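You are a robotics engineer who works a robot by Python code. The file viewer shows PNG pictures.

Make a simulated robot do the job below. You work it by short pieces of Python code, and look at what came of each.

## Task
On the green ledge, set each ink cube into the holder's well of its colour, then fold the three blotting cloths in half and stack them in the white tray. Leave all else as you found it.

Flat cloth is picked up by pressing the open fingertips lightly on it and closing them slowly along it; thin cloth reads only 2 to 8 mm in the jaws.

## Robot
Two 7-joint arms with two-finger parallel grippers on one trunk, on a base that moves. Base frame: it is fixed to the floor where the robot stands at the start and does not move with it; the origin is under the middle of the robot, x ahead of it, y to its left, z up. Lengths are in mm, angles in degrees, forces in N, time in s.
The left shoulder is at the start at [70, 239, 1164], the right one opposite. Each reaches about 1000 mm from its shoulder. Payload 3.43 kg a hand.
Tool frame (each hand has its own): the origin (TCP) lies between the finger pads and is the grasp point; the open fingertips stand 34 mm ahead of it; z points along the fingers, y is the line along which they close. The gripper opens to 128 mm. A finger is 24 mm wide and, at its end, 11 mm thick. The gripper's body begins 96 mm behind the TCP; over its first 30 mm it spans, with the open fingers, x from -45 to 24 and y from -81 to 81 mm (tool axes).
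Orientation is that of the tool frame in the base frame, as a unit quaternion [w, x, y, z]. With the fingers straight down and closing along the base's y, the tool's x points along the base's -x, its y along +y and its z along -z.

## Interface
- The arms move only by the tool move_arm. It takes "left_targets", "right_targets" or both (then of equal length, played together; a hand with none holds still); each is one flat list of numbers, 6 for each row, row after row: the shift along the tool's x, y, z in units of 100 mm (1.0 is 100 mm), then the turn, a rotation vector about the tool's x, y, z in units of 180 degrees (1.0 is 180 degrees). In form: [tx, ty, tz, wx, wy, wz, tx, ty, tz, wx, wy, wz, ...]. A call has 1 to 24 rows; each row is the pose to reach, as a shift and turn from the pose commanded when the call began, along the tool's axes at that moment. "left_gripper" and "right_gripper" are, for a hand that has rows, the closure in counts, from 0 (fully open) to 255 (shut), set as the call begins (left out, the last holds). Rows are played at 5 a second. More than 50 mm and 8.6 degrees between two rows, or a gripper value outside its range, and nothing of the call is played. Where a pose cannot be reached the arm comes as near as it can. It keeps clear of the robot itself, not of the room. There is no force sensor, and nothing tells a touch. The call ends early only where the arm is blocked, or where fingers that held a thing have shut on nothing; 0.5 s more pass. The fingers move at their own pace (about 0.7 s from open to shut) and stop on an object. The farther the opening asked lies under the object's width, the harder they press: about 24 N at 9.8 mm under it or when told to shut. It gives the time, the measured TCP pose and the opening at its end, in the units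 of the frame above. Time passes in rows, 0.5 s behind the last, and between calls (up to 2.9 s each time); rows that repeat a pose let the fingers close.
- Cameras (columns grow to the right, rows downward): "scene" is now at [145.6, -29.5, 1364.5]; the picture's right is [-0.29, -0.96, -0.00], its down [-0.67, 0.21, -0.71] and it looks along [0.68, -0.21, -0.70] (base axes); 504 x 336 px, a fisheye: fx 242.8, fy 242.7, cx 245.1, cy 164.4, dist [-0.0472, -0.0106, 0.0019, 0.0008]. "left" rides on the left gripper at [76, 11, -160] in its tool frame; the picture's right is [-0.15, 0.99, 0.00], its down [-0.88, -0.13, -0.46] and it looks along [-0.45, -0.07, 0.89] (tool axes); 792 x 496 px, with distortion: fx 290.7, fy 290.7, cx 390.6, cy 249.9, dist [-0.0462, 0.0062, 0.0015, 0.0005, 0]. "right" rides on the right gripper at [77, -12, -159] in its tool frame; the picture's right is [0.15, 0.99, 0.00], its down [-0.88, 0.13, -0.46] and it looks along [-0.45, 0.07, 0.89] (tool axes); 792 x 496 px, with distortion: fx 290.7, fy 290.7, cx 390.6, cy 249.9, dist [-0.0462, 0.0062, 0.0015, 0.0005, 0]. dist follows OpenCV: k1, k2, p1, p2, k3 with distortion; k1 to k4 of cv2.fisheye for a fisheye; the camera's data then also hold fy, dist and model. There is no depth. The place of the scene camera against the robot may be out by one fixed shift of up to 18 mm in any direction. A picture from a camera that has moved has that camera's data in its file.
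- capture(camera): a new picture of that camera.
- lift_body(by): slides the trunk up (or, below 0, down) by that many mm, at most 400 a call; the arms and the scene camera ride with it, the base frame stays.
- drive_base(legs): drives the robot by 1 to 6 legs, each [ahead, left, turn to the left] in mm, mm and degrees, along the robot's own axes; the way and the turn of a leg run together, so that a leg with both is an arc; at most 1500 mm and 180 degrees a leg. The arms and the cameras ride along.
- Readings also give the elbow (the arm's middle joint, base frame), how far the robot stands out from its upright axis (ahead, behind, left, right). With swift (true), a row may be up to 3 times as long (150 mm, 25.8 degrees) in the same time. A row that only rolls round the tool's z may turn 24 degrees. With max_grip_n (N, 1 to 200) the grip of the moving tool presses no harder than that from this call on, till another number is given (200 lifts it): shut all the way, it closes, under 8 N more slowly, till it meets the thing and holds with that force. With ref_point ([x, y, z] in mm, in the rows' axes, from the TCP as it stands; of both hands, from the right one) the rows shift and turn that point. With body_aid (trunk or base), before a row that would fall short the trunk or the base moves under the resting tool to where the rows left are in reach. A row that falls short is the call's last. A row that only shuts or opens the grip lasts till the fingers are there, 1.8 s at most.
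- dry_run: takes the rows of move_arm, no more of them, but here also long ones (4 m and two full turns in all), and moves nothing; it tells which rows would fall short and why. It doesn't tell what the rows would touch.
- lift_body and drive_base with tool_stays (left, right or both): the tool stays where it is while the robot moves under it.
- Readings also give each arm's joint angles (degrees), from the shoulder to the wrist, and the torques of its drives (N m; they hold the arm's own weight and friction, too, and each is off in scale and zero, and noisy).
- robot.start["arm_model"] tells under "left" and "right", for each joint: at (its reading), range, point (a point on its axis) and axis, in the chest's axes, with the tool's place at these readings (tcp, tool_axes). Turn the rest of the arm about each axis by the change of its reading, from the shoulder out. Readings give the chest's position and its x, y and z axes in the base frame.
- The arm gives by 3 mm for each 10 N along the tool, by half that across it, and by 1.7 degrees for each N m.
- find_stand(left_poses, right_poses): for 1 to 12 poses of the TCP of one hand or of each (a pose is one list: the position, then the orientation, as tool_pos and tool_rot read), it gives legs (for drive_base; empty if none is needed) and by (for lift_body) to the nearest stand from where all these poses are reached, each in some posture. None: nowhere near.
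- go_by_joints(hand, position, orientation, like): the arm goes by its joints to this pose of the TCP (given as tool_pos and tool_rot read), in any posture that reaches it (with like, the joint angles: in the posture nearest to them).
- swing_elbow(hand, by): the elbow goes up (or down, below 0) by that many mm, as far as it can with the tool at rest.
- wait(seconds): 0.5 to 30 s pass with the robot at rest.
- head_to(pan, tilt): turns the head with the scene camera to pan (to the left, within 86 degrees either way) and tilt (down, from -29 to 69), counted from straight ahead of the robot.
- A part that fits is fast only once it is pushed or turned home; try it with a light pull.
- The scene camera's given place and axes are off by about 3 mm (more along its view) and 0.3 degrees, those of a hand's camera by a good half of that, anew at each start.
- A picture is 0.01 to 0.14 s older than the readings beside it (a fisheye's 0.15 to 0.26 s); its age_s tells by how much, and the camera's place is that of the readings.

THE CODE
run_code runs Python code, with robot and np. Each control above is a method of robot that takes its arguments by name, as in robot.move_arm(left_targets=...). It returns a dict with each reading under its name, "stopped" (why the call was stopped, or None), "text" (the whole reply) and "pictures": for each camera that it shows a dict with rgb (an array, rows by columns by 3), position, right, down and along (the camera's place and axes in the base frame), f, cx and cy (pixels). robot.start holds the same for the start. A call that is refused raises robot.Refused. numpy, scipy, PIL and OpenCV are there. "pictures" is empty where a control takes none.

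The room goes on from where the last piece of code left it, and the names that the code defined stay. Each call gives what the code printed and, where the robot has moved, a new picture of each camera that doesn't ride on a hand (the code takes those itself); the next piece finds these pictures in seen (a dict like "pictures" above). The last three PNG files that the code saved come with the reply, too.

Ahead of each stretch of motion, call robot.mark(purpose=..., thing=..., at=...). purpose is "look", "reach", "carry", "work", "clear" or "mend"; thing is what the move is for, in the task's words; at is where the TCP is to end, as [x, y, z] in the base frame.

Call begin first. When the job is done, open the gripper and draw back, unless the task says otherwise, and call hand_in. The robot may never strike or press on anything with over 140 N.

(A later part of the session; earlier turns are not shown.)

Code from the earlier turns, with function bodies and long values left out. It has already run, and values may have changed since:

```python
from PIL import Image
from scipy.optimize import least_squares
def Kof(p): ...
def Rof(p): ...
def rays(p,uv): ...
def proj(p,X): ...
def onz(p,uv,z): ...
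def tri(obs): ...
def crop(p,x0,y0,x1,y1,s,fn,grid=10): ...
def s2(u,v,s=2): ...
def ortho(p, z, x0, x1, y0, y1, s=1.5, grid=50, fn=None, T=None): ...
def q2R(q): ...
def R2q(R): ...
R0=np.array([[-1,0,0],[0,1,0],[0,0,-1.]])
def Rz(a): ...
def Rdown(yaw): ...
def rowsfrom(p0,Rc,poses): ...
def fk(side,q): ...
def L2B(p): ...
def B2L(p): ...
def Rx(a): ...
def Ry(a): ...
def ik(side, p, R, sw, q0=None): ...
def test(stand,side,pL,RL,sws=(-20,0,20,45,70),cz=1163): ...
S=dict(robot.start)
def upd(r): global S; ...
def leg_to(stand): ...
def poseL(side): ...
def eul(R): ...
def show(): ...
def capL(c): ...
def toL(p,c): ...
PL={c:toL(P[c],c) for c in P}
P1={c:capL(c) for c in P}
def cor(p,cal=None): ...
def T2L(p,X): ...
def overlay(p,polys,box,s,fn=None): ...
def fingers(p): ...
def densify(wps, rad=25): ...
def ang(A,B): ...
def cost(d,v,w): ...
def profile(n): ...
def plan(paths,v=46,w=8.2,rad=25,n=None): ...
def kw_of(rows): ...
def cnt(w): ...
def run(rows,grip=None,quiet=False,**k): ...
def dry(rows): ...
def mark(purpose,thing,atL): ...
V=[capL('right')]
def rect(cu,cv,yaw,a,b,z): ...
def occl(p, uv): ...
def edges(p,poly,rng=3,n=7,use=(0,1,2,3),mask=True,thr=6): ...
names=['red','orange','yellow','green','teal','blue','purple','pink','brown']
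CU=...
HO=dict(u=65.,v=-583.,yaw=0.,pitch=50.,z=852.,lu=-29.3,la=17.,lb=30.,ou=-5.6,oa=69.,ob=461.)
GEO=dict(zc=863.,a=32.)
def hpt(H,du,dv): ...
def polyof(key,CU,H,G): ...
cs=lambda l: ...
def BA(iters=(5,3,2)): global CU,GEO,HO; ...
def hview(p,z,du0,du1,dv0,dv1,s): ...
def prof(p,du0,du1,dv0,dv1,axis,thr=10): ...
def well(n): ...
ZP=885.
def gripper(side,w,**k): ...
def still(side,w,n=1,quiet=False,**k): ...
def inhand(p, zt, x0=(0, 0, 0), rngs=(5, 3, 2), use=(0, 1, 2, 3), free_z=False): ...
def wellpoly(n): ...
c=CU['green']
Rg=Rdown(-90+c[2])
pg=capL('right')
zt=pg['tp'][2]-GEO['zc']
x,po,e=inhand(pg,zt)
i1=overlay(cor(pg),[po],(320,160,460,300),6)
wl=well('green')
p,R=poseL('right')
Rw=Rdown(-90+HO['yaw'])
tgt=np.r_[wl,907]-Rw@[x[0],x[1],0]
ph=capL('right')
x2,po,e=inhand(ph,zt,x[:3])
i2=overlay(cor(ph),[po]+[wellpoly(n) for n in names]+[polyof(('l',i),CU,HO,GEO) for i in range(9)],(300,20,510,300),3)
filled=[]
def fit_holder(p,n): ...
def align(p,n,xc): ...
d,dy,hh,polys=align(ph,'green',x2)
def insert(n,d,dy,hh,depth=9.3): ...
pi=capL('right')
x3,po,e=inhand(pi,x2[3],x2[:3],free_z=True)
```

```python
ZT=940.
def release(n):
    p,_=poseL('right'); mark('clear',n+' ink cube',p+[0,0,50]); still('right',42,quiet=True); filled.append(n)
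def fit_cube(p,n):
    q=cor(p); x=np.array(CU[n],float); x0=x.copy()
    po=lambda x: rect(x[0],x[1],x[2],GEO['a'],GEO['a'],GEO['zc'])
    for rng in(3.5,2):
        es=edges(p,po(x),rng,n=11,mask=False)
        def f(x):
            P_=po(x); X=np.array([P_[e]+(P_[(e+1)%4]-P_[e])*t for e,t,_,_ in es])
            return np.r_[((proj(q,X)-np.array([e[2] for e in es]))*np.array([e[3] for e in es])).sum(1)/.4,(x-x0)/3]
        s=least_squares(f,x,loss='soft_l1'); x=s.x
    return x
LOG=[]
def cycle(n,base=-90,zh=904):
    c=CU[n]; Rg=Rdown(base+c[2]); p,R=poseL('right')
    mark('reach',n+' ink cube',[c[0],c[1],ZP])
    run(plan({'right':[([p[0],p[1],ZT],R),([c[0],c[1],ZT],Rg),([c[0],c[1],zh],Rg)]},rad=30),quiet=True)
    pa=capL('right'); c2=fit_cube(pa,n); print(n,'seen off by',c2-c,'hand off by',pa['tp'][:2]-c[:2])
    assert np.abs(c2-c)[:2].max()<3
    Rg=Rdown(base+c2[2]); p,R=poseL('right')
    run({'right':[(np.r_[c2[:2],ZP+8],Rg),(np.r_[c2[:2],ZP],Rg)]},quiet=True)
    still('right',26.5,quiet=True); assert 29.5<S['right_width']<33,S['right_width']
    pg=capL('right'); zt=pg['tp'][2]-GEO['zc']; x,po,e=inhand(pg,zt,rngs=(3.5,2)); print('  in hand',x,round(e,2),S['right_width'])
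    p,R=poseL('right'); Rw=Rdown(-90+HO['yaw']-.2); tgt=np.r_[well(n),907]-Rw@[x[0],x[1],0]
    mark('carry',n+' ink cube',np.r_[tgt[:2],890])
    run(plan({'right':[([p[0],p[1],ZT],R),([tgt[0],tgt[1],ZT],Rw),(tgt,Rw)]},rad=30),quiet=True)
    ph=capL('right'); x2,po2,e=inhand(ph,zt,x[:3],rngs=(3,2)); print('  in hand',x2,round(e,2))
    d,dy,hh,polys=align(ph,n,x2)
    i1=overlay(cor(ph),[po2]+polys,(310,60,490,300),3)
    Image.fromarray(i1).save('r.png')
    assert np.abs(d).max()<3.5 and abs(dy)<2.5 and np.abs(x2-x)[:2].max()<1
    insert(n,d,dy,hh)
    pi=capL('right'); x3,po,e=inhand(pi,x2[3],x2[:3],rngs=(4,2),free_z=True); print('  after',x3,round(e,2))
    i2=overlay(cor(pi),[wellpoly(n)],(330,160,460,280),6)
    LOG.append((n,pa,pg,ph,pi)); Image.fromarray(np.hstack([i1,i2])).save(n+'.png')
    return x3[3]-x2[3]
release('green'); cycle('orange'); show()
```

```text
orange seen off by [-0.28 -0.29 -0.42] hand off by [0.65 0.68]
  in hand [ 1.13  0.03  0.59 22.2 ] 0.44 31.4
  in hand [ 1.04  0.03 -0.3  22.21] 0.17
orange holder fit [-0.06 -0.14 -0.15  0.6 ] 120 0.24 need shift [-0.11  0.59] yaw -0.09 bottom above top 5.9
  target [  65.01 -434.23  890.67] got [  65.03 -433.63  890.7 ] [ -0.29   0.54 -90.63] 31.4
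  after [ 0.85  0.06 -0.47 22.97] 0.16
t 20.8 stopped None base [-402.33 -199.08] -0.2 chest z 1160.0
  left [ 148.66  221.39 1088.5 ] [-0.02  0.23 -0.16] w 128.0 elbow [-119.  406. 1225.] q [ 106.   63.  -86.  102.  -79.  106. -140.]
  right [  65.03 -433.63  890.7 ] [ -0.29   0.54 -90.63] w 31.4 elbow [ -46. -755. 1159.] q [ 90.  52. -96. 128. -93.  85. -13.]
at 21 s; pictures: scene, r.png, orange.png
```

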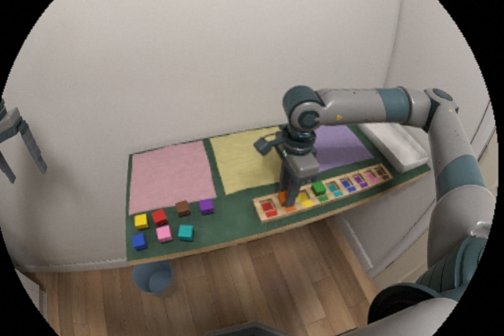

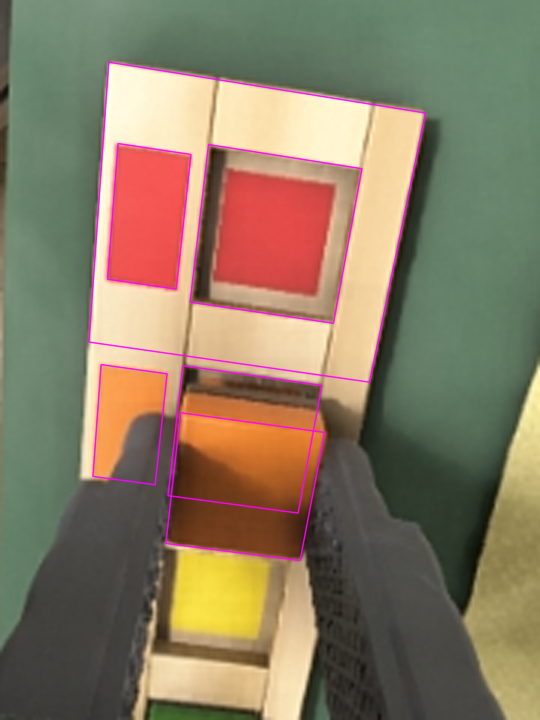

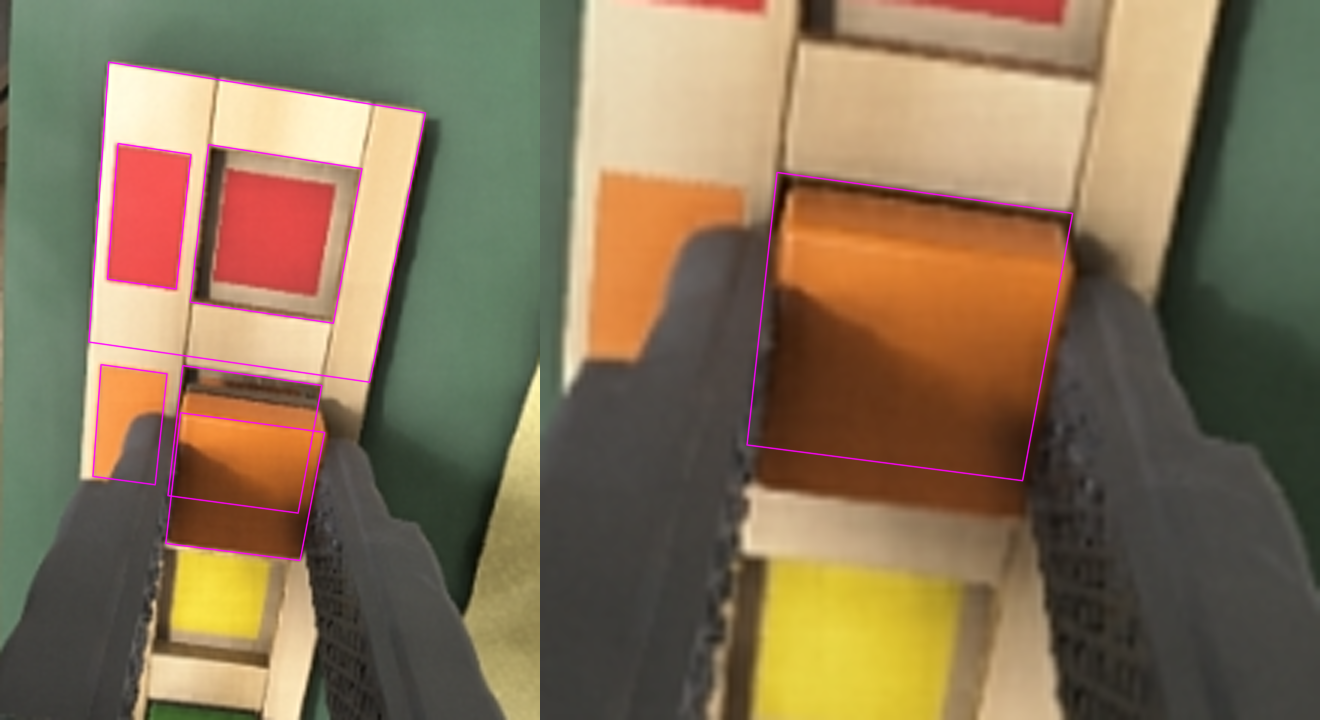

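```python
prev='orange'
for n in ['purple','teal','brown']:
    release(prev); dz=cycle(n); prev=n
    print('  elbow',B2L(S['right_elbow']).round(0))
    assert abs(dz)<2.5 and poseL('right')[0][2]<892.5
show()
```

```text
purple seen off by [-0.14 -0.29 -1.21] hand off by [0.41 0.07]
  in hand [-0.53  0.32  0.42 23.  ] 0.25 31.4
  in hand [-0.68  0.17 -0.31 23.01] 0.22
purple holder fit [ 0.14 -0.34 -0.19 -0.01] 168 0.26 need shift [-0.61  0.21] yaw -0.23 bottom above top 5.0
  target [  63.5  -682.26  890.88] got [  64.18 -682.25  891.3 ] [  0.22   0.26 -90.54] 31.4
  after [-0.76  0.14 -0.8  23.02] 0.21
  elbow [-230. -855. 1162.]
teal seen off by [-0.49 -0.31 -0.95] hand off by [-0.42 -0.31]
  in hand [-0.29 -0.2  -0.85 23.01] 0.31 31.4
  in hand [-0.02  0.02 -1.34 23.01] 0.26
teal holder fit [-0.24 -0.36 -0.36  0.18] 132 0.33 need shift [ 2.09 -1.07] yaw -1.02 bottom above top 7.5
  target [  63.84 -582.61  891.06] got [  63.39 -582.28  891.2 ] [  0.02  -0.16 -92.01] 31.4
  after [-0.44 -0.09 -1.27 23.51] 0.17
  elbow [-164. -833. 1161.]
brown seen off by [ 0.19 -0.4  -0.16] hand off by [-1.25  0.23]
  in hand [ 0.66  0.2  -0.13 22.7 ] 0.16 31.4
  in hand [ 1.09  0.25 -1.72 22.7 ] 0.4
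brown holder fit [ 0.5  -0.21  0.06  0.2 ] 134 0.35 need shift [ 2.09 -1.33] yaw -1.63 bottom above top 7.5
  target [  63.69 -783.51  890.78] got [  64.3  -783.14  891.2 ] [ -0.16  -0.02 -92.01] 31.4
  after [ 0.77  0.35  0.03 22.26] 0.41
  elbow [-265. -863. 1160.]
t 54.2 stopped None base [-402.33 -199.08] -0.2 chest z 1162.5
  left [ 148.6   220.57 1088.9 ] [ 0.1   0.12 -0.16] w 128.0 elbow [-119.  406. 1225.] q [ 105.   63.  -85.  102.  -79.  106. -140.]
  right [  64.3  -783.14  891.2 ] [ -0.16  -0.02 -92.01] w 31.4 elbow [-265. -863. 1160.] q [ 90.  85. -96. 104. -91.  85. -69.]
at 54 s; pictures: scene, teal.png, r.png, brown.png
```

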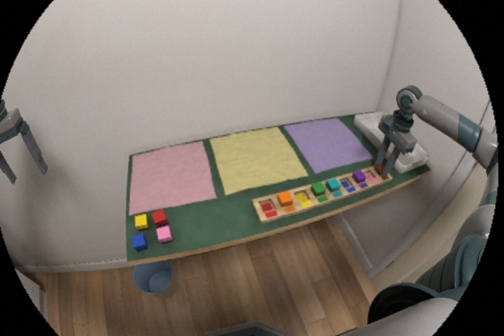

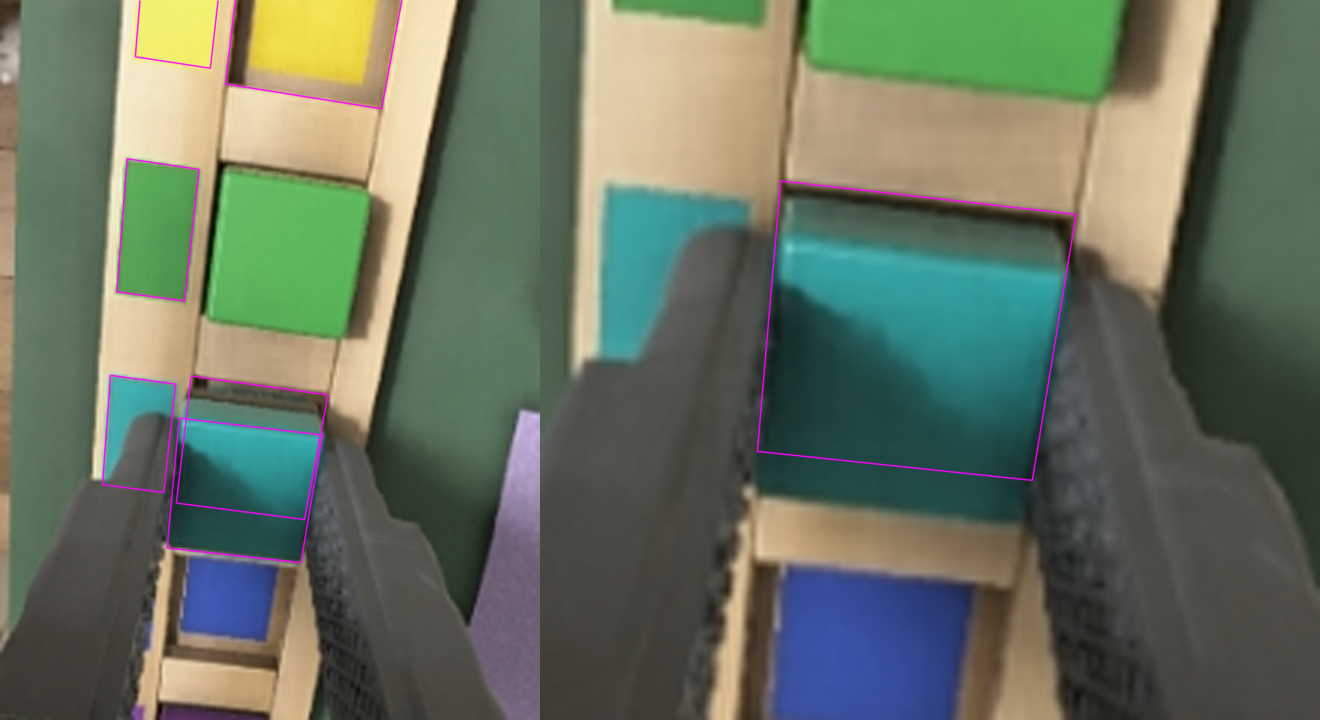

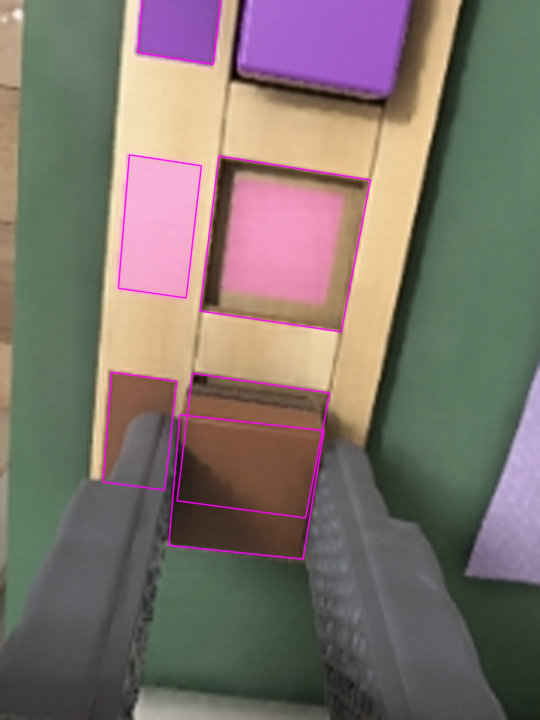

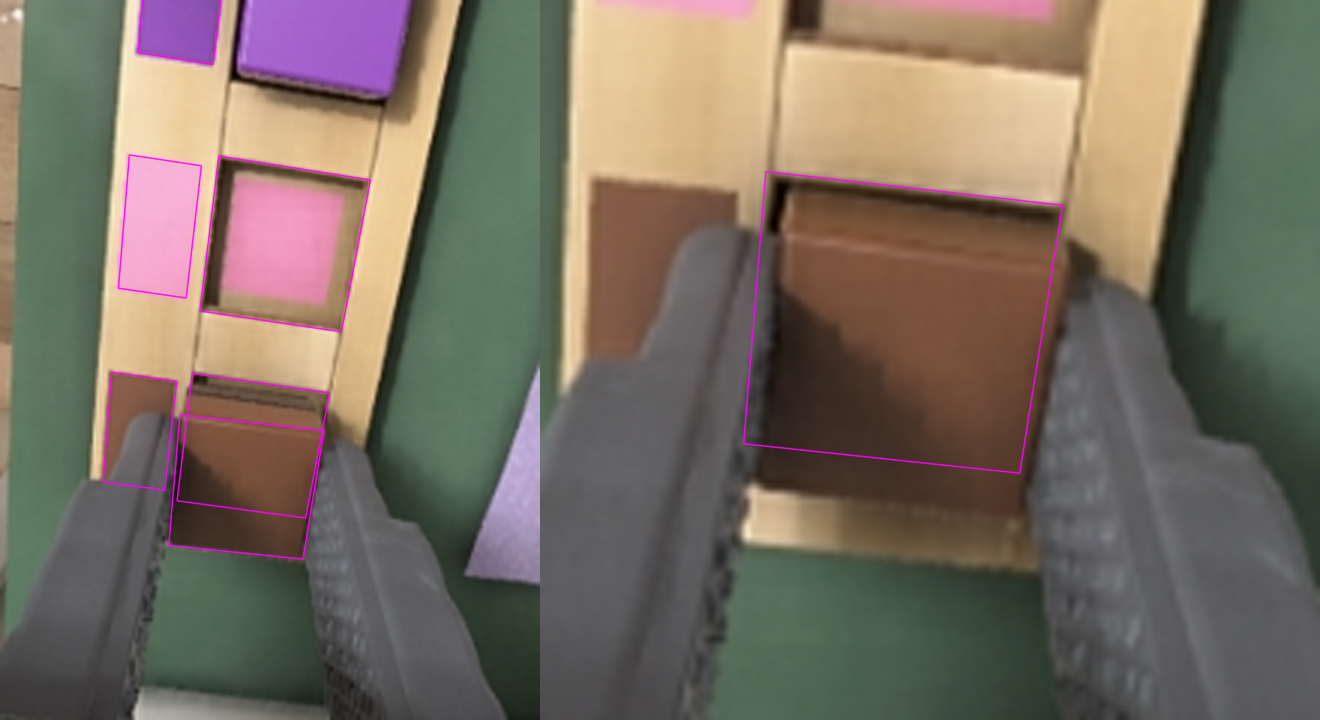

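```python
_inhand=inhand
def inhand(*a,**k):
    x,po,e=_inhand(*a,**k); x[2]*=.25; x[1]*=.5; return x,po,e
for n,b in [('pink',0),('red',-90)]:
    release(prev); dz=cycle(n,b); prev=n
    assert abs(dz)<2.5 and poseL('right')[0][2]<892.5
show()
```

```text
pink seen off by [-0.18  0.3   0.09] hand off by [-3.19  1.68]
  in hand [ 0.1   0.06 -0.04 22.51] 0.4 31.4
  in hand [ 0.01 -0.08  0.17 22.5 ] 0.14
pink holder fit [ 0.03 -0.57 -0.3   0.21] 132 0.3 need shift [-0.17 -1.04] yaw -0.18 bottom above top 4.4
  target [  63.39 -732.99  890.59] got [  63.48 -732.67  891.3 ] [  0.15   0.18 -90.7 ] 31.4
  after [ 1.01 -0.36  0.12 19.77] 0.09
Traceback (most recent call last):
  File "code16", line 7, in <module>
    assert abs(dz)<2.5 and poseL('right')[0][2]<892.5
           ^^^^^^^^^^^^^^^^^^^^^^^^^^^^^^^^^^^^^^^^^^
AssertionError
at 67 s; pictures: scene, r.png, pink.png
```

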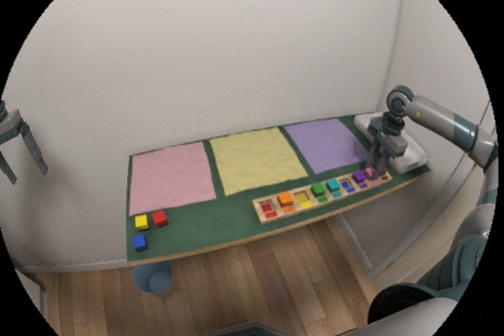

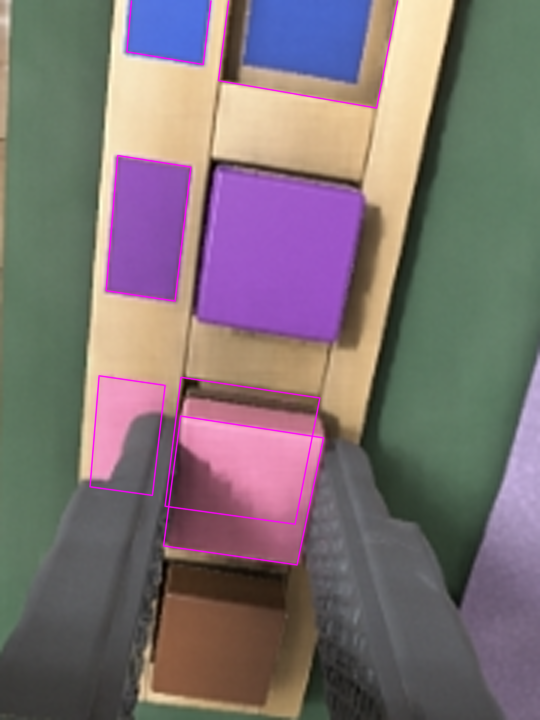

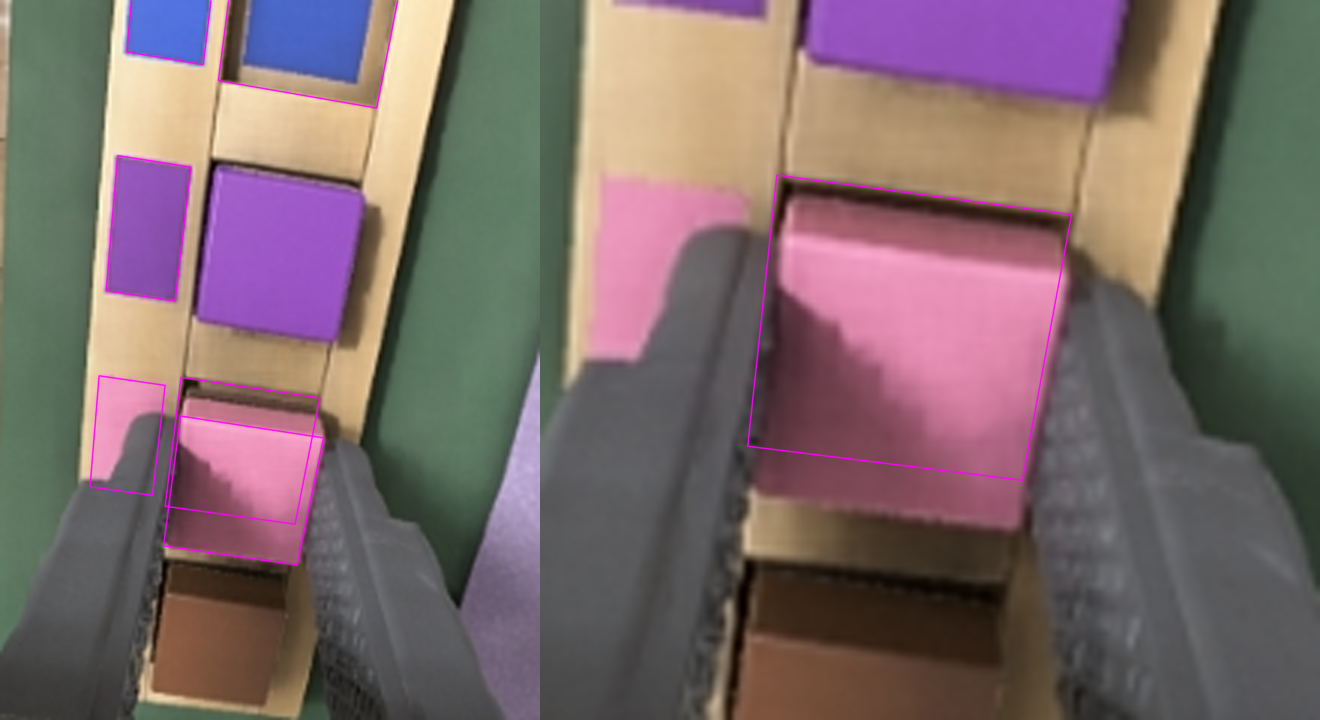

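```python
def slip():
    n,pa,pg,ph,pi=LOG[-1]; zt=pg['tp'][2]-GEO['zc']
    a=inhand(ph,zt,rngs=(4,2))[0]; b=inhand(pi,zt,rngs=(4,2))[0]; print('  slip check',a,b); return abs(a[0]-b[0])
slip()
for n,b in [('red',-90),('yellow',-90),('blue',-90)]:
    release(prev); dz=cycle(n,b); prev=n
    assert slip()<0.9 and poseL('right')[0][2]<892.5
show()
```

```text
slip check [ 0.01 -0.09  0.21 22.5 ] [-0.   -0.18  0.2  22.5 ]
red seen off by [ 0.01 -0.09 -0.55] hand off by [-0.97 -0.38]
  in hand [ 0.16  0.11 -0.23 22.4 ] 0.19 31.4
  in hand [ 0.02  0.15 -0.26 22.4 ] 0.5
red holder fit [-0.29  0.24 -0.1   0.26] 42 0.15 need shift [0.28 0.87] yaw -0.41 bottom above top 6.6
  target [  64.6  -382.37  890.55] got [  64.8  -381.94  890.8 ] [  0.01  -0.16 -90.7 ] 31.4
  after [ 0.69  0.15 -0.29 21.12] 0.19
  slip check [-0.22  0.16 -0.3  22.4 ] [ 0.16  0.18 -0.32 22.4 ]
yellow seen off by [-0.09 -0.08 -0.51] hand off by [ 0.91 -0.53]
  in hand [-0.68 -0.04 -0.19 22.71] 0.27 31.4
  in hand [-0.32 -0.1   0.08 22.7 ] 0.32
yellow holder fit [-0.32 -0.32 -0.21  0.3 ] 111 0.44 need shift [1.72 0.06] yaw 0.3 bottom above top 5.9
  target [  64.5  -482.63  890.88] got [  64.75 -482.36  891.3 ] [ -0.09   0.07 -90.7 ] 31.4
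  after [ 0.01 -0.16  0.16 22.22] 0.17
  slip check [-0.37 -0.1   0.08 22.7 ] [-0.16 -0.14  0.15 22.71]
blue seen off by [-0.54 -0.57 -0.16] hand off by [-1.99  0.62]
  in hand [-0.07  0.13  0.15 22.8 ] 0.23 31.4
  in hand [-0.43  0.17 -0.1  22.8 ] 0.48
blue holder fit [-0.14 -0.36 -0.09  0.06] 101 0.39 need shift [0.52 0.18] yaw 0.24 bottom above top 7.0
  target [  63.56 -632.16  890.75] got [  63.18 -632.01  891.3 ] [  0.1   -0.24 -90.22] 31.4
  after [ 0.35  0.15  0.09 21.8 ] 0.3
  slip check [-0.43  0.17 -0.1  22.8 ] [-0.04  0.18  0.16 22.8 ]
t 98.1 stopped None base [-402.33 -199.08] -0.2 chest z 1162.9
  left [ 148.7   220.59 1088.8 ] [ 0.09  0.24 -0.16] w 128.0 elbow [-119.  406. 1227.] q [ 106.   63.  -86.  102.  -79.  106. -140.]
  right [  63.18 -632.01  891.3 ] [  0.1   -0.24 -90.22] w 31.4 elbow [-200. -846. 1161.] q [ 91.  76. -97. 121. -93.  85. -44.]
at 98 s; pictures: scene, yellow.png, r.png, blue.png
```

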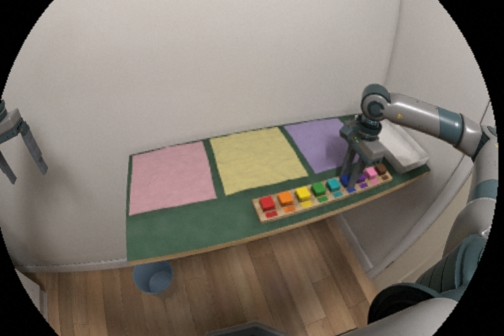

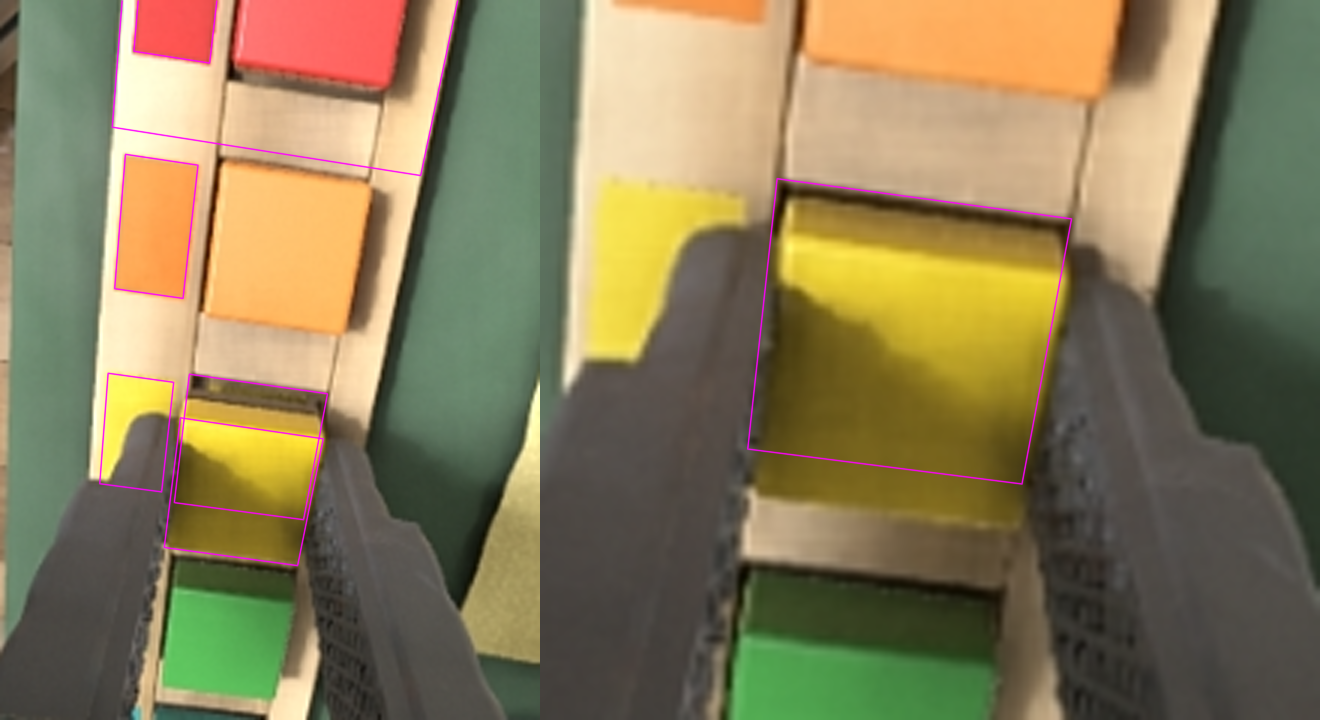

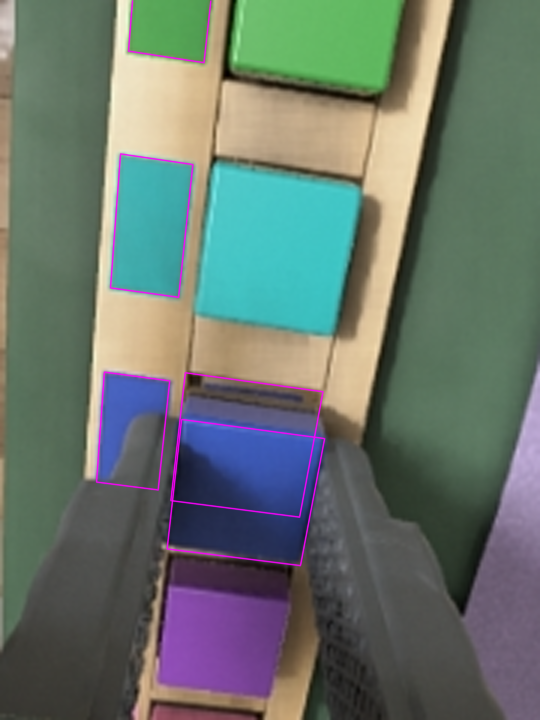

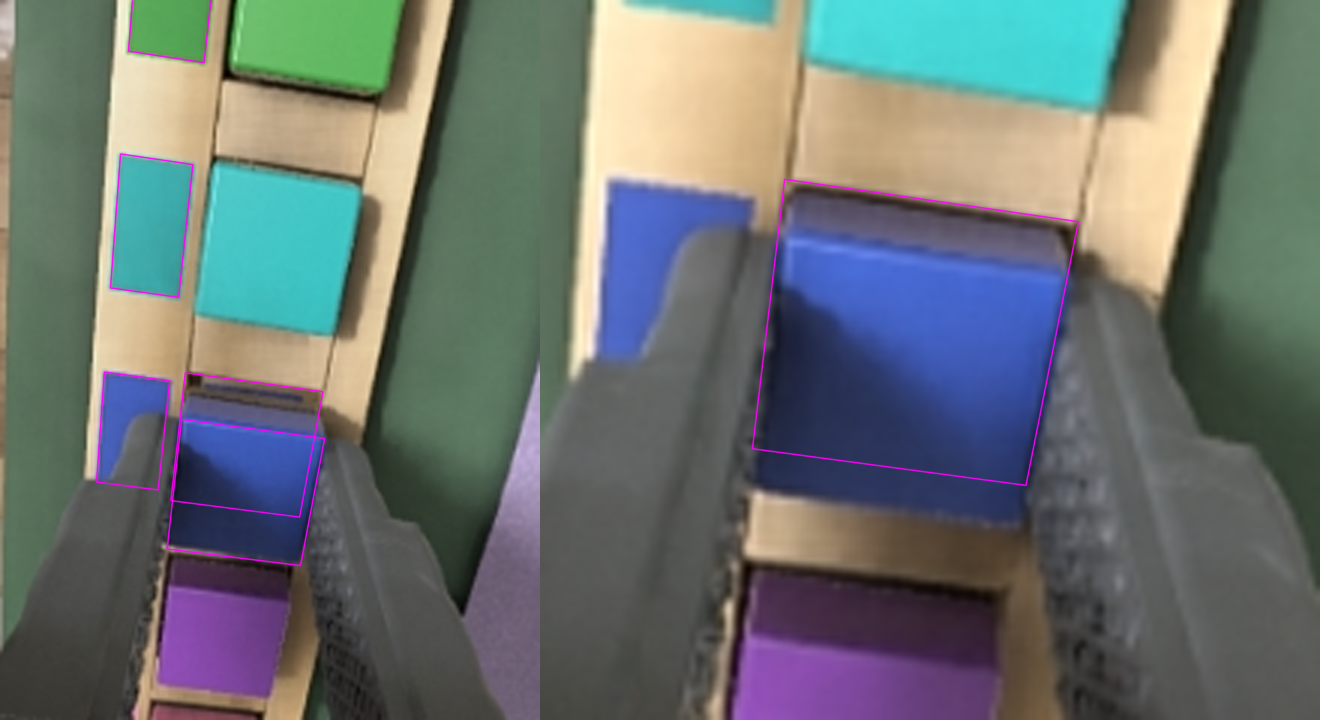

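```python
print(filled, S['right_width'], S['time_s'])
if 'blue' not in filled: release('blue')
show()
pr=capL('right'); pl=capL('left'); ps=capL('scene')
crop(ps,330,95,450,200,10,'s.png')
Image.fromarray(pr['rgb']).resize((1188,744),Image.LANCZOS).save('r.png')
crop(P1['right'],0,90,220,440,3,'l.png')
```

```text
['green', 'orange', 'purple', 'teal', 'brown', 'pink', 'red', 'yellow'] 31.4 98.1
t 98.6 stopped None base [-402.33 -199.08] -0.2 chest z 1162.9
  left [ 148.68  220.69 1088.8 ] [ 0.1   0.12 -0.16] w 128.0 elbow [-119.  406. 1227.] q [ 106.   63.  -86.  102.  -79.  106. -140.]
  right [  63.25 -631.8   890.4 ] [  0.01  -0.16 -90.22] w 42.2 elbow [-200. -846. 1161.] q [ 91.  76. -97. 121. -93.  85. -44.]
at 99 s; pictures: scene, s.png, r.png, l.png
```

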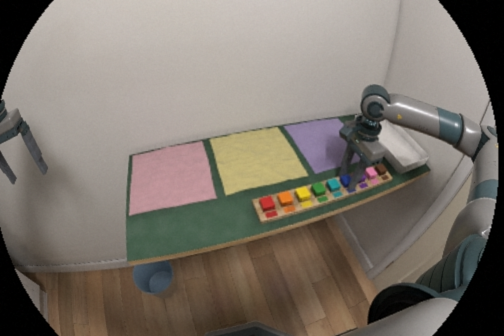

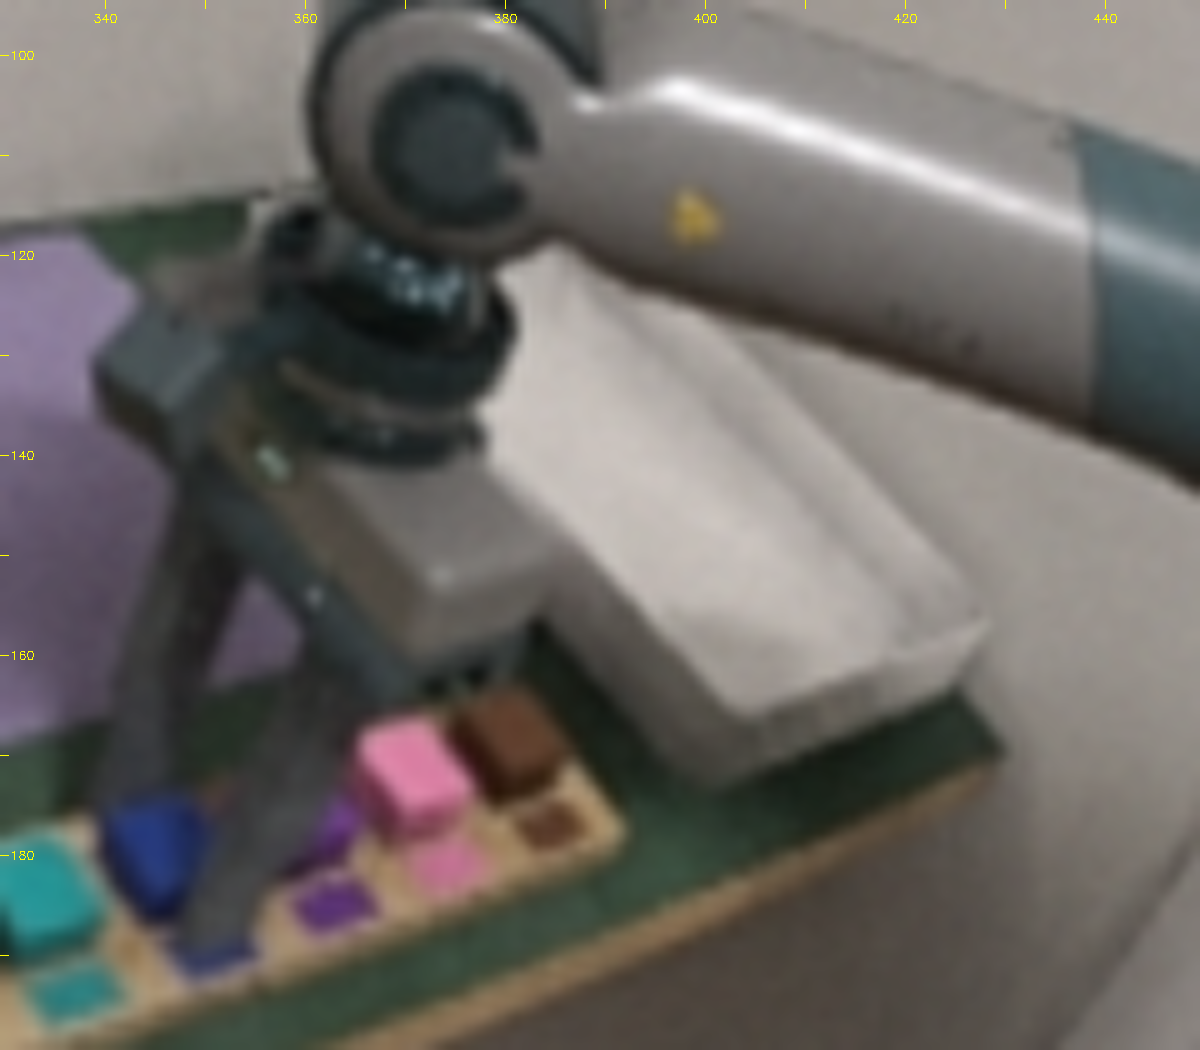

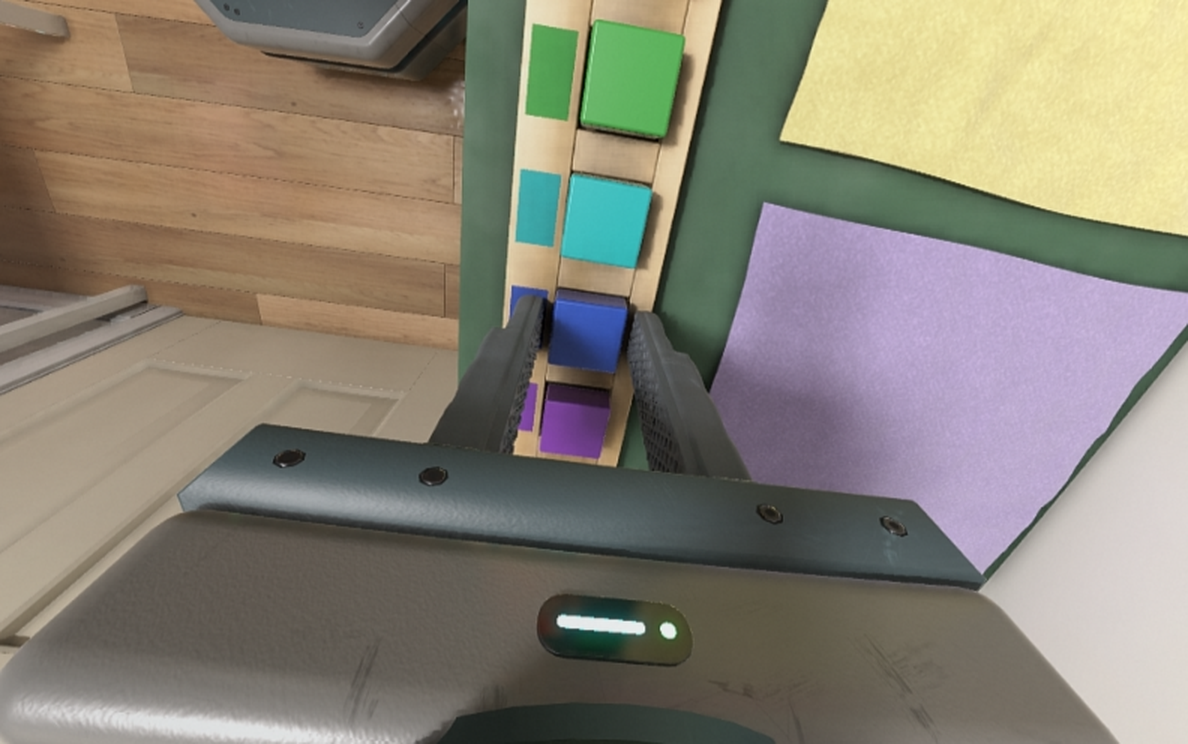

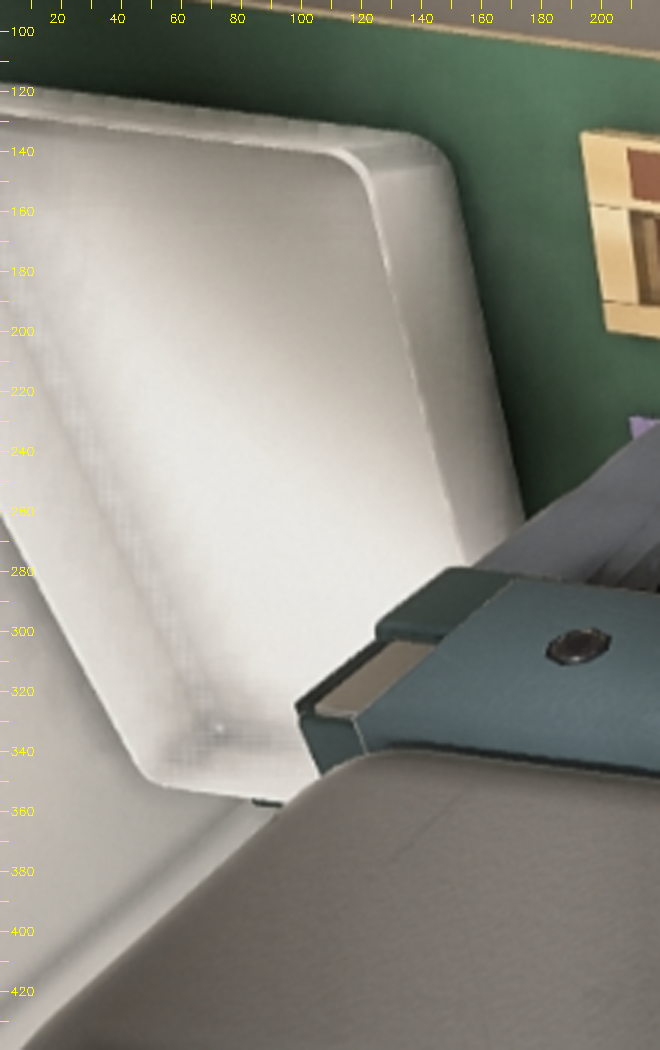

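```python
q=cor(P1['right'])
print('bottom left',onz(q,[(153,160),(174,260)],838),'front',onz(q,[(50,124),(130,133)],838))
for z in(865,873,880):
    print(z,'rim left',onz(q,[(124,155),(155,277)],z)[:,:2].ravel(),'front',onz(q,[(50,133),(105,139)],z)[:,:2].ravel(),'right',onz(q,[(0,259),(47,347)],z)[:,:2].ravel(),'back',onz(q,[(60,353),(84,356)],z)[:,:2].ravel())
print('floor',onz(q,[(10,205),(70,325),(72,333)],841))
d=rays(q,[(0,421),(72,363)]); print('wall corner at u=409',q['position']+d*((409-q['position'][0])/d[:,:1]))
def clothmask(im,name):
    f=im.astype(float); r,g,b=f[...,0],f[...,1],f[...,2]
    if name=='pink': m=(r>g*1.08)&(r>b*1.02)&(b>g*.98)&(r>90)
    if name=='yellow': m=(r>b*1.15)&(g>b*1.15)&(r>g*.93)&(r<g*1.15)&(r>90)
    if name=='purple': m=(b>g*1.08)&(r>g*1.0)&(b>r*1.03)&(b>70)
    return m
ims=[ortho(cor(p),840,120,425,-860,10,1.9,grid=20) for p in(P1['left'],P1['right'],pr)]
Image.fromarray(np.vstack(ims[:2])).save('l.png')
# cloth corners from near views
print('pink NR',tri([(cor(V[0]),s2(860,292)),(cor(P1['left']),s2(557,319)),(cor(P1['right']),s2(1266,568))]))
print('yellow NL',tri([(cor(V[0]),s2(856,351)),(cor(P1['left']),s2(523,327)),(cor(P1['right']),s2(1232,565))]))
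print('yellow NR',tri([(cor(pr),s2(780,140,1.5)),(cor(P1['left']),s2(202,383)),(cor(P1['right']),s2(871,516))]))
print('purple NL',tri([(cor(pr),s2(763,202,1.5)),(cor(P1['left']),s2(177,392)),(cor(P1['right']),s2(830,512))]))
print('pink FR',tri([(cor(V[0]),s2(1394,363)),(cor(P1['left']),s2(643,615))]))
print('ledge corner',tri([(cor(PL['right']),s2(1275,614)),(cor(PL['left']),s2(627,365)),(cor(P1['left']),s2(934,11))]))
```

```text
bottom left [[  58.19 -870.59  838.  ]
 [ 185.08 -870.87  838.  ]] front [[  32.66 -977.16  838.  ]
 [  32.12 -890.08  838.  ]]
865 rim left [  49.22 -878.78  195.04 -878.76] front [  36.08 -950.18   35.55 -894.49] right [  196.83 -1073.71   345.66 -1074.7 ] back [  355.24 -1059.07   355.25 -1022.94]
873 rim left [  47.06 -871.72  188.89 -871.7 ] front [  34.27 -941.17   33.75 -887.  ] right [  190.64 -1061.33   335.4  -1062.29] back [  344.72 -1047.09   344.73 -1011.95]
880 rim left [  45.16 -865.55  183.51 -865.53] front [  32.69 -933.29   32.19 -880.45] right [  185.21 -1050.49   326.42 -1051.44] back [  335.51 -1036.6    335.52 -1002.33]
floor [[  133.25 -1060.53   841.  ]
 [  321.51 -1054.3    841.  ]
 [  337.96 -1057.31   841.  ]]
wall corner at u=409 [[  409.   -1088.94   939.05]
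 [  409.   -1084.73   839.97]]
pink NR (array([ 135.03, -265.7 ,  840.34]), [0.6, 0.4, 0.3])
yellow NL (array([ 136.47, -290.77,  840.15]), [0.5, 0.4, 0.1])
yellow NR (array([ 133.61, -540.53,  841.48]), [0.5, 0.0, 0.5])
purple NL (array([ 135.8 , -566.05,  839.24]), [0.5, 0.9, 0.8])
pink FR (array([ 386.5 , -270.77,  841.94]), [0.1, 0.1])
ledge corner (array([  1.62,  -1.76, 833.4 ]), [0.4, 0.2, 0.5])
at 99 s; pictures: l.png
```

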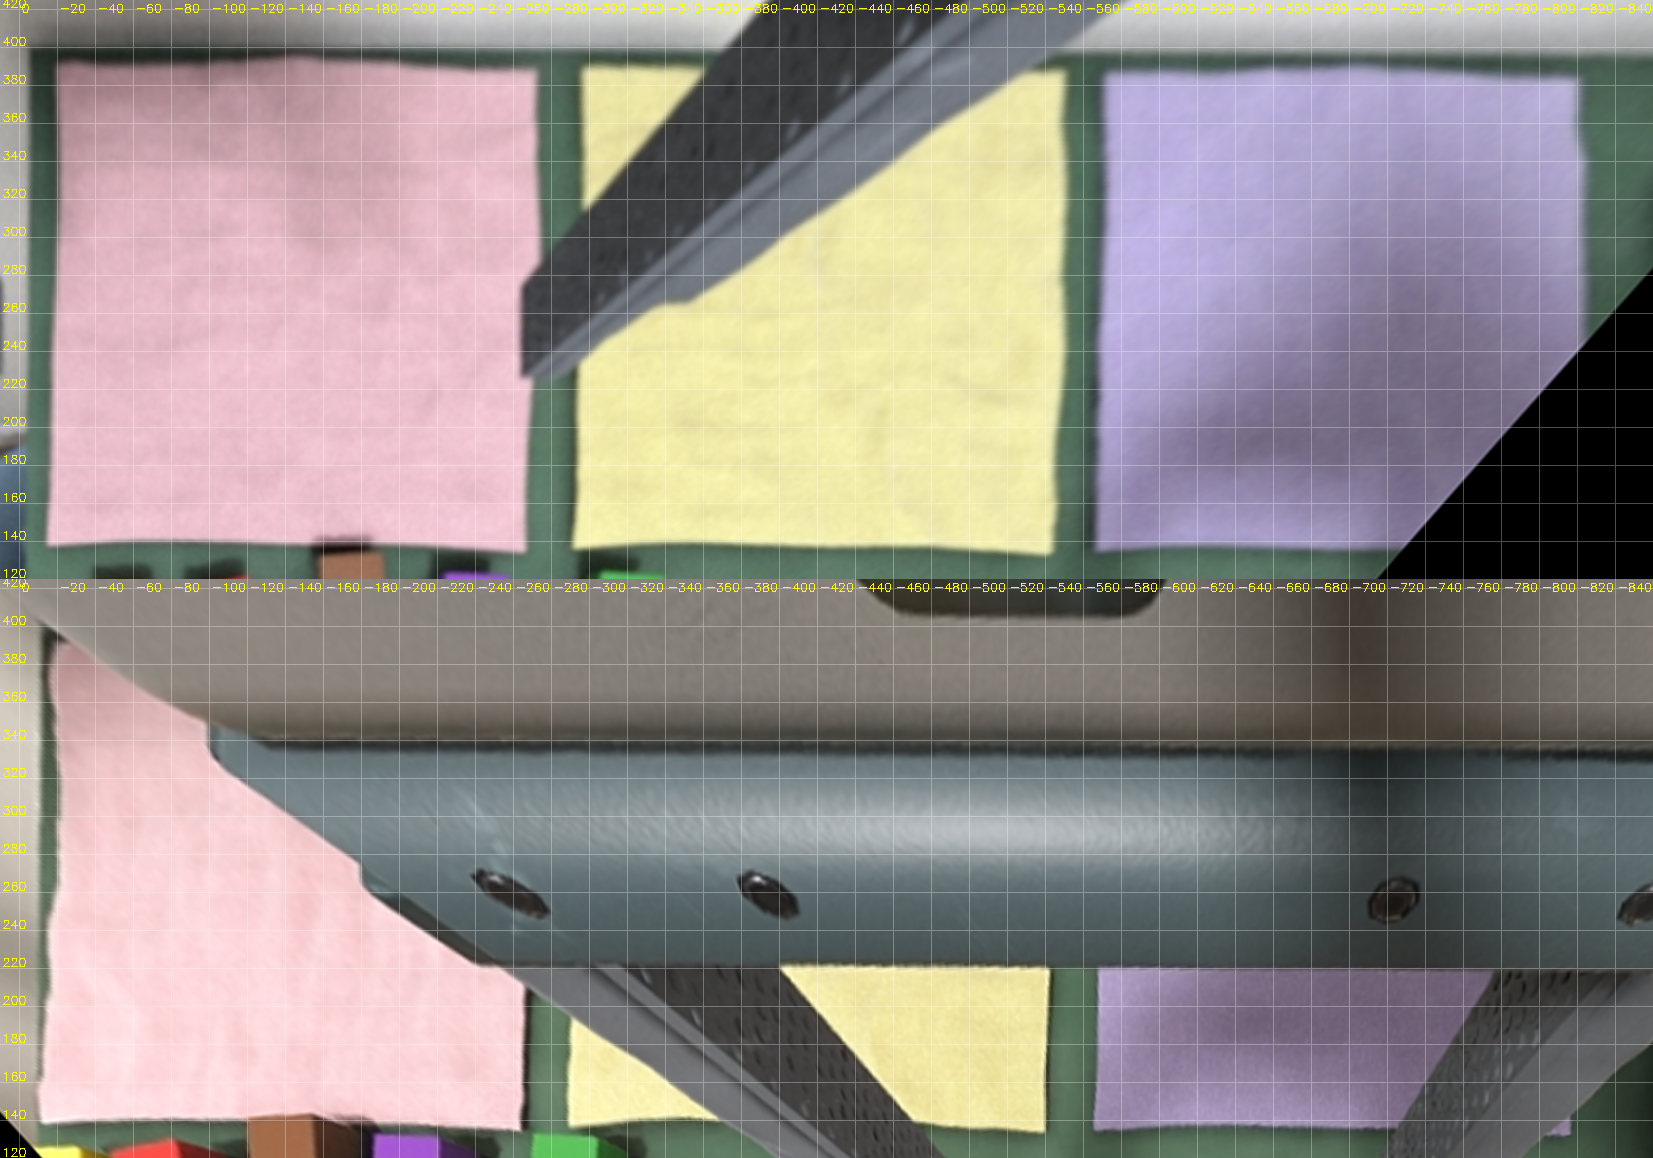

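```python
CL={'pink':dict(un=137,uf=391,vn=-140.5,vf=-146),'yellow':dict(un=135,uf=389,vn=-416,vf=-422.5),'purple':dict(un=134,uf=386,vn=-691.5,vf=-696)}
UF,UN=335.,160.
def midv(c,u): c=CL[c]; return c['vn']+(c['vf']-c['vn'])*(u-c['un'])/(c['uf']-c['un'])
def tipp(tip,R): return (np.array(tip,float)-R[:,2]*34,R)
def Rt(t): return Rx(-t)@R0
print(Rt(45)[:,2])
def elbow(stand,side,pose,sw=5,cz=1163):
    sg=1 if side=='left' else -1
    Sh=np.array([stand[0],stand[1],cz])+Rz(stand[2])@[66,sg*239.5,0]; W=pose[0]-pose[1][:,2]*236; d=W-Sh; D=np.linalg.norm(d); d/=D
    a=(430**2-338**2+D*D)/(2*D); h=np.sqrt(max(430**2-a*a,0)); o=np.cross([0,0,1.],d);o/=np.linalg.norm(o); up=np.cross(d,o); o*=sg
    E=Sh+a*d+h*(np.cos(np.radians(sw))*o+np.sin(np.radians(sw))*up)
    dl=Rz(stand[2]).T@(E-Sh); j2=np.degrees(np.arcsin(sg*dl[1]/np.linalg.norm(dl)))-22*0
    return D,E,j2,Sh
def keyposes(cl,t0=40):
    L=[];Rr=[]
    for c in cl:
        L.append(tipp([UF,midv(c,UF),838],R0)); Rr.append(tipp([UN,midv(c,UN),838],R0))
    for tip,t in(([-1020,990],t0),([-925,860],45)):
        L.append(tipp([260,tip[0],tip[1]],Rt(t))); Rr.append(tipp([85,tip[0],tip[1]],Rt(t)))
    return L,Rr
for cl in(['yellow','purple'],['purple']):
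    L,Rr=keyposes(cl); res=[]
    for u in range(-460,-275,15):
        for v in range(-700,-250,15):
            for h in range(-60,5,5):
                st=(u,v,h); l=[elbow(st,'left',p) for p in L]; r=[elbow(st,'right',p) for p in Rr]
                m=[(750-max(x[0] for x in l+r)),(min(x[1][1] for x in r)+1075-90),(398-90-max(x[1][0] for x in l)),(min(x[2] for x in l+r)+5)*5]
                res.append((min(m),st,np.round(m)))
    res.sort(key=lambda x:-x[0]); print(cl); [print('  ',x) for x in res[:6]]
q=cor(V[0])
for z in(200,260,320): print(z,'column',onz(q,[s2(330,20),s2(370,243),s2(260,247)],z)[:,:2]-[-402,-199],'base side',onz(q,[s2(355,342),s2(510,352)],z)[:,:2]-[-402,-199])
```

```text
[ 0.   -0.71 -0.71]
['yellow', 'purple']
   (np.float64(-49.655812613522215), (-280, -385, -30), array([ 17., -43.,  -1., -50.]))
   (np.float64(-51.83889764338721), (-280, -310, -40), array([ -7.,  46., -38., -52.]))
   (np.float64(-53.37316188689752), (-295, -385, -30), array([  9., -39.,  14., -53.]))
   (np.float64(-53.88286150355427), (-280, -355, -35), array([ 12.,  -7., -19., -54.]))
   (np.float64(-57.37269187091236), (-280, -400, -30), array([ 30., -55.,   3., -57.]))
   (np.float64(-57.55737752492729), (-295, -355, -35), array([  5.,  -2.,  -4., -58.]))
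['purple']
   (np.float64(13.583351033836744), (-340, -370, -40), array([16., 18., 36., 14.]))
   (np.float64(12.941745856744774), (-355, -385, -40), array([20., 13., 47., 16.]))
   (np.float64(12.24690461023124), (-325, -340, -45), array([20., 53., 12., 17.]))
   (np.float64(11.084819327861283), (-325, -370, -40), array([24., 11., 20., 17.]))
   (np.float64(7.743570043767477), (-355, -370, -40), array([ 8., 25., 52.,  9.]))
   (np.float64(7.432980358787034), (-340, -340, -45), array([12., 61., 28.,  7.]))
200 column [[ -94.17  137.84]
 [ -96.08 -129.96]
 [-266.36 -145.42]] base side [[-152.24 -278.45]
 [  94.31 -276.42]]
260 column [[ -54.51  126.24]
 [ -56.29 -123.71]
 [-215.22 -138.14]] base side [[-108.71 -262.3 ]
 [ 121.41 -260.4 ]]
320 column [[ -14.84  114.64]
 [ -16.5  -117.46]
 [-164.08 -130.86]] base side [[ -65.18 -246.15]
 [ 148.51 -244.39]]
at 99 s; pictures: none, as the robot has not moved
```

```python
import itertools
def gboxes(side,w=44):
    cy=11 if side=='left' else -12
    return [([-45,-81,-170],[24,81,-96]),([52,cy-24,-205],[102,cy+24,-145]),([0,cy-15,-215],[60,cy+15,-170]),([-40,-40,-272],[40,40,-170]),([-12,-w/2-22,-96],[12,w/2+22,-3]),([-12,-w/2-11,-3],[12,w/2+11,34])]
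def gpts(side,w=44):
    out=[]
    for lo,hi in gboxes(side,w):
        out+=list(itertools.product(*[np.linspace(a,b,5) for a,b in zip(lo,hi)]))
    return np.array(out)
def clear(rows,w=44):
    n=len(next(iter(rows.values()))); m=dict(hands=1e9,back=1e9,side=1e9,low=1e9)
    for i in range(n):
        ps={s:(rows[s][i] if s in rows else poseL(s)) for s in('left','right')}
        X={s:ps[s][0]+gpts(s,w)@ps[s][1].T for s in ps}
        for a,b in(('left','right'),('right','left')):
            Y=(X[a]-ps[b][0])@ps[b][1]
            for lo,hi in gboxes(b,w): m['hands']=min(m['hands'],np.linalg.norm(np.maximum(np.maximum(np.array(lo)-Y,Y-np.array(hi)),0),axis=1).min())
            m['back']=min(m['back'],398-X[a][:,0].max()); m['side']=min(m['side'],X[a][:,1].min()+1073); m['low']=min(m['low'],X[a][:,2].min())
    return {k:round(float(v),1) for k,v in m.items()}
def crot(c): c=CL[c]; return Rdown(np.degrees(np.arctan2(c['vf']-c['vn'],c['uf']-c['un'])))
Rc_=crot('pink'); UF,UN=333.,158.
p,R=poseL('right'); pl_,Rl=poseL('left')
rows=plan({'right':[([p[0],p[1],945],R),([130,-290,945],Rc_),([UN,midv('pink',UN),935],Rc_),([UN,midv('pink',UN),894],Rc_)],
           'left':[([320,10,1000],Rc_),([UF,midv('pink',UF),935],Rc_),([UF,midv('pink',UF),894],Rc_)]},rad=30)
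print(len(rows['left']),clear(rows),dry(rows))
```

```text
18 {'hands': 28.0, 'back': 18.3, 'side': 396.2, 'low': 860.0} every row is in reach
at 99 s; pictures: scene
```

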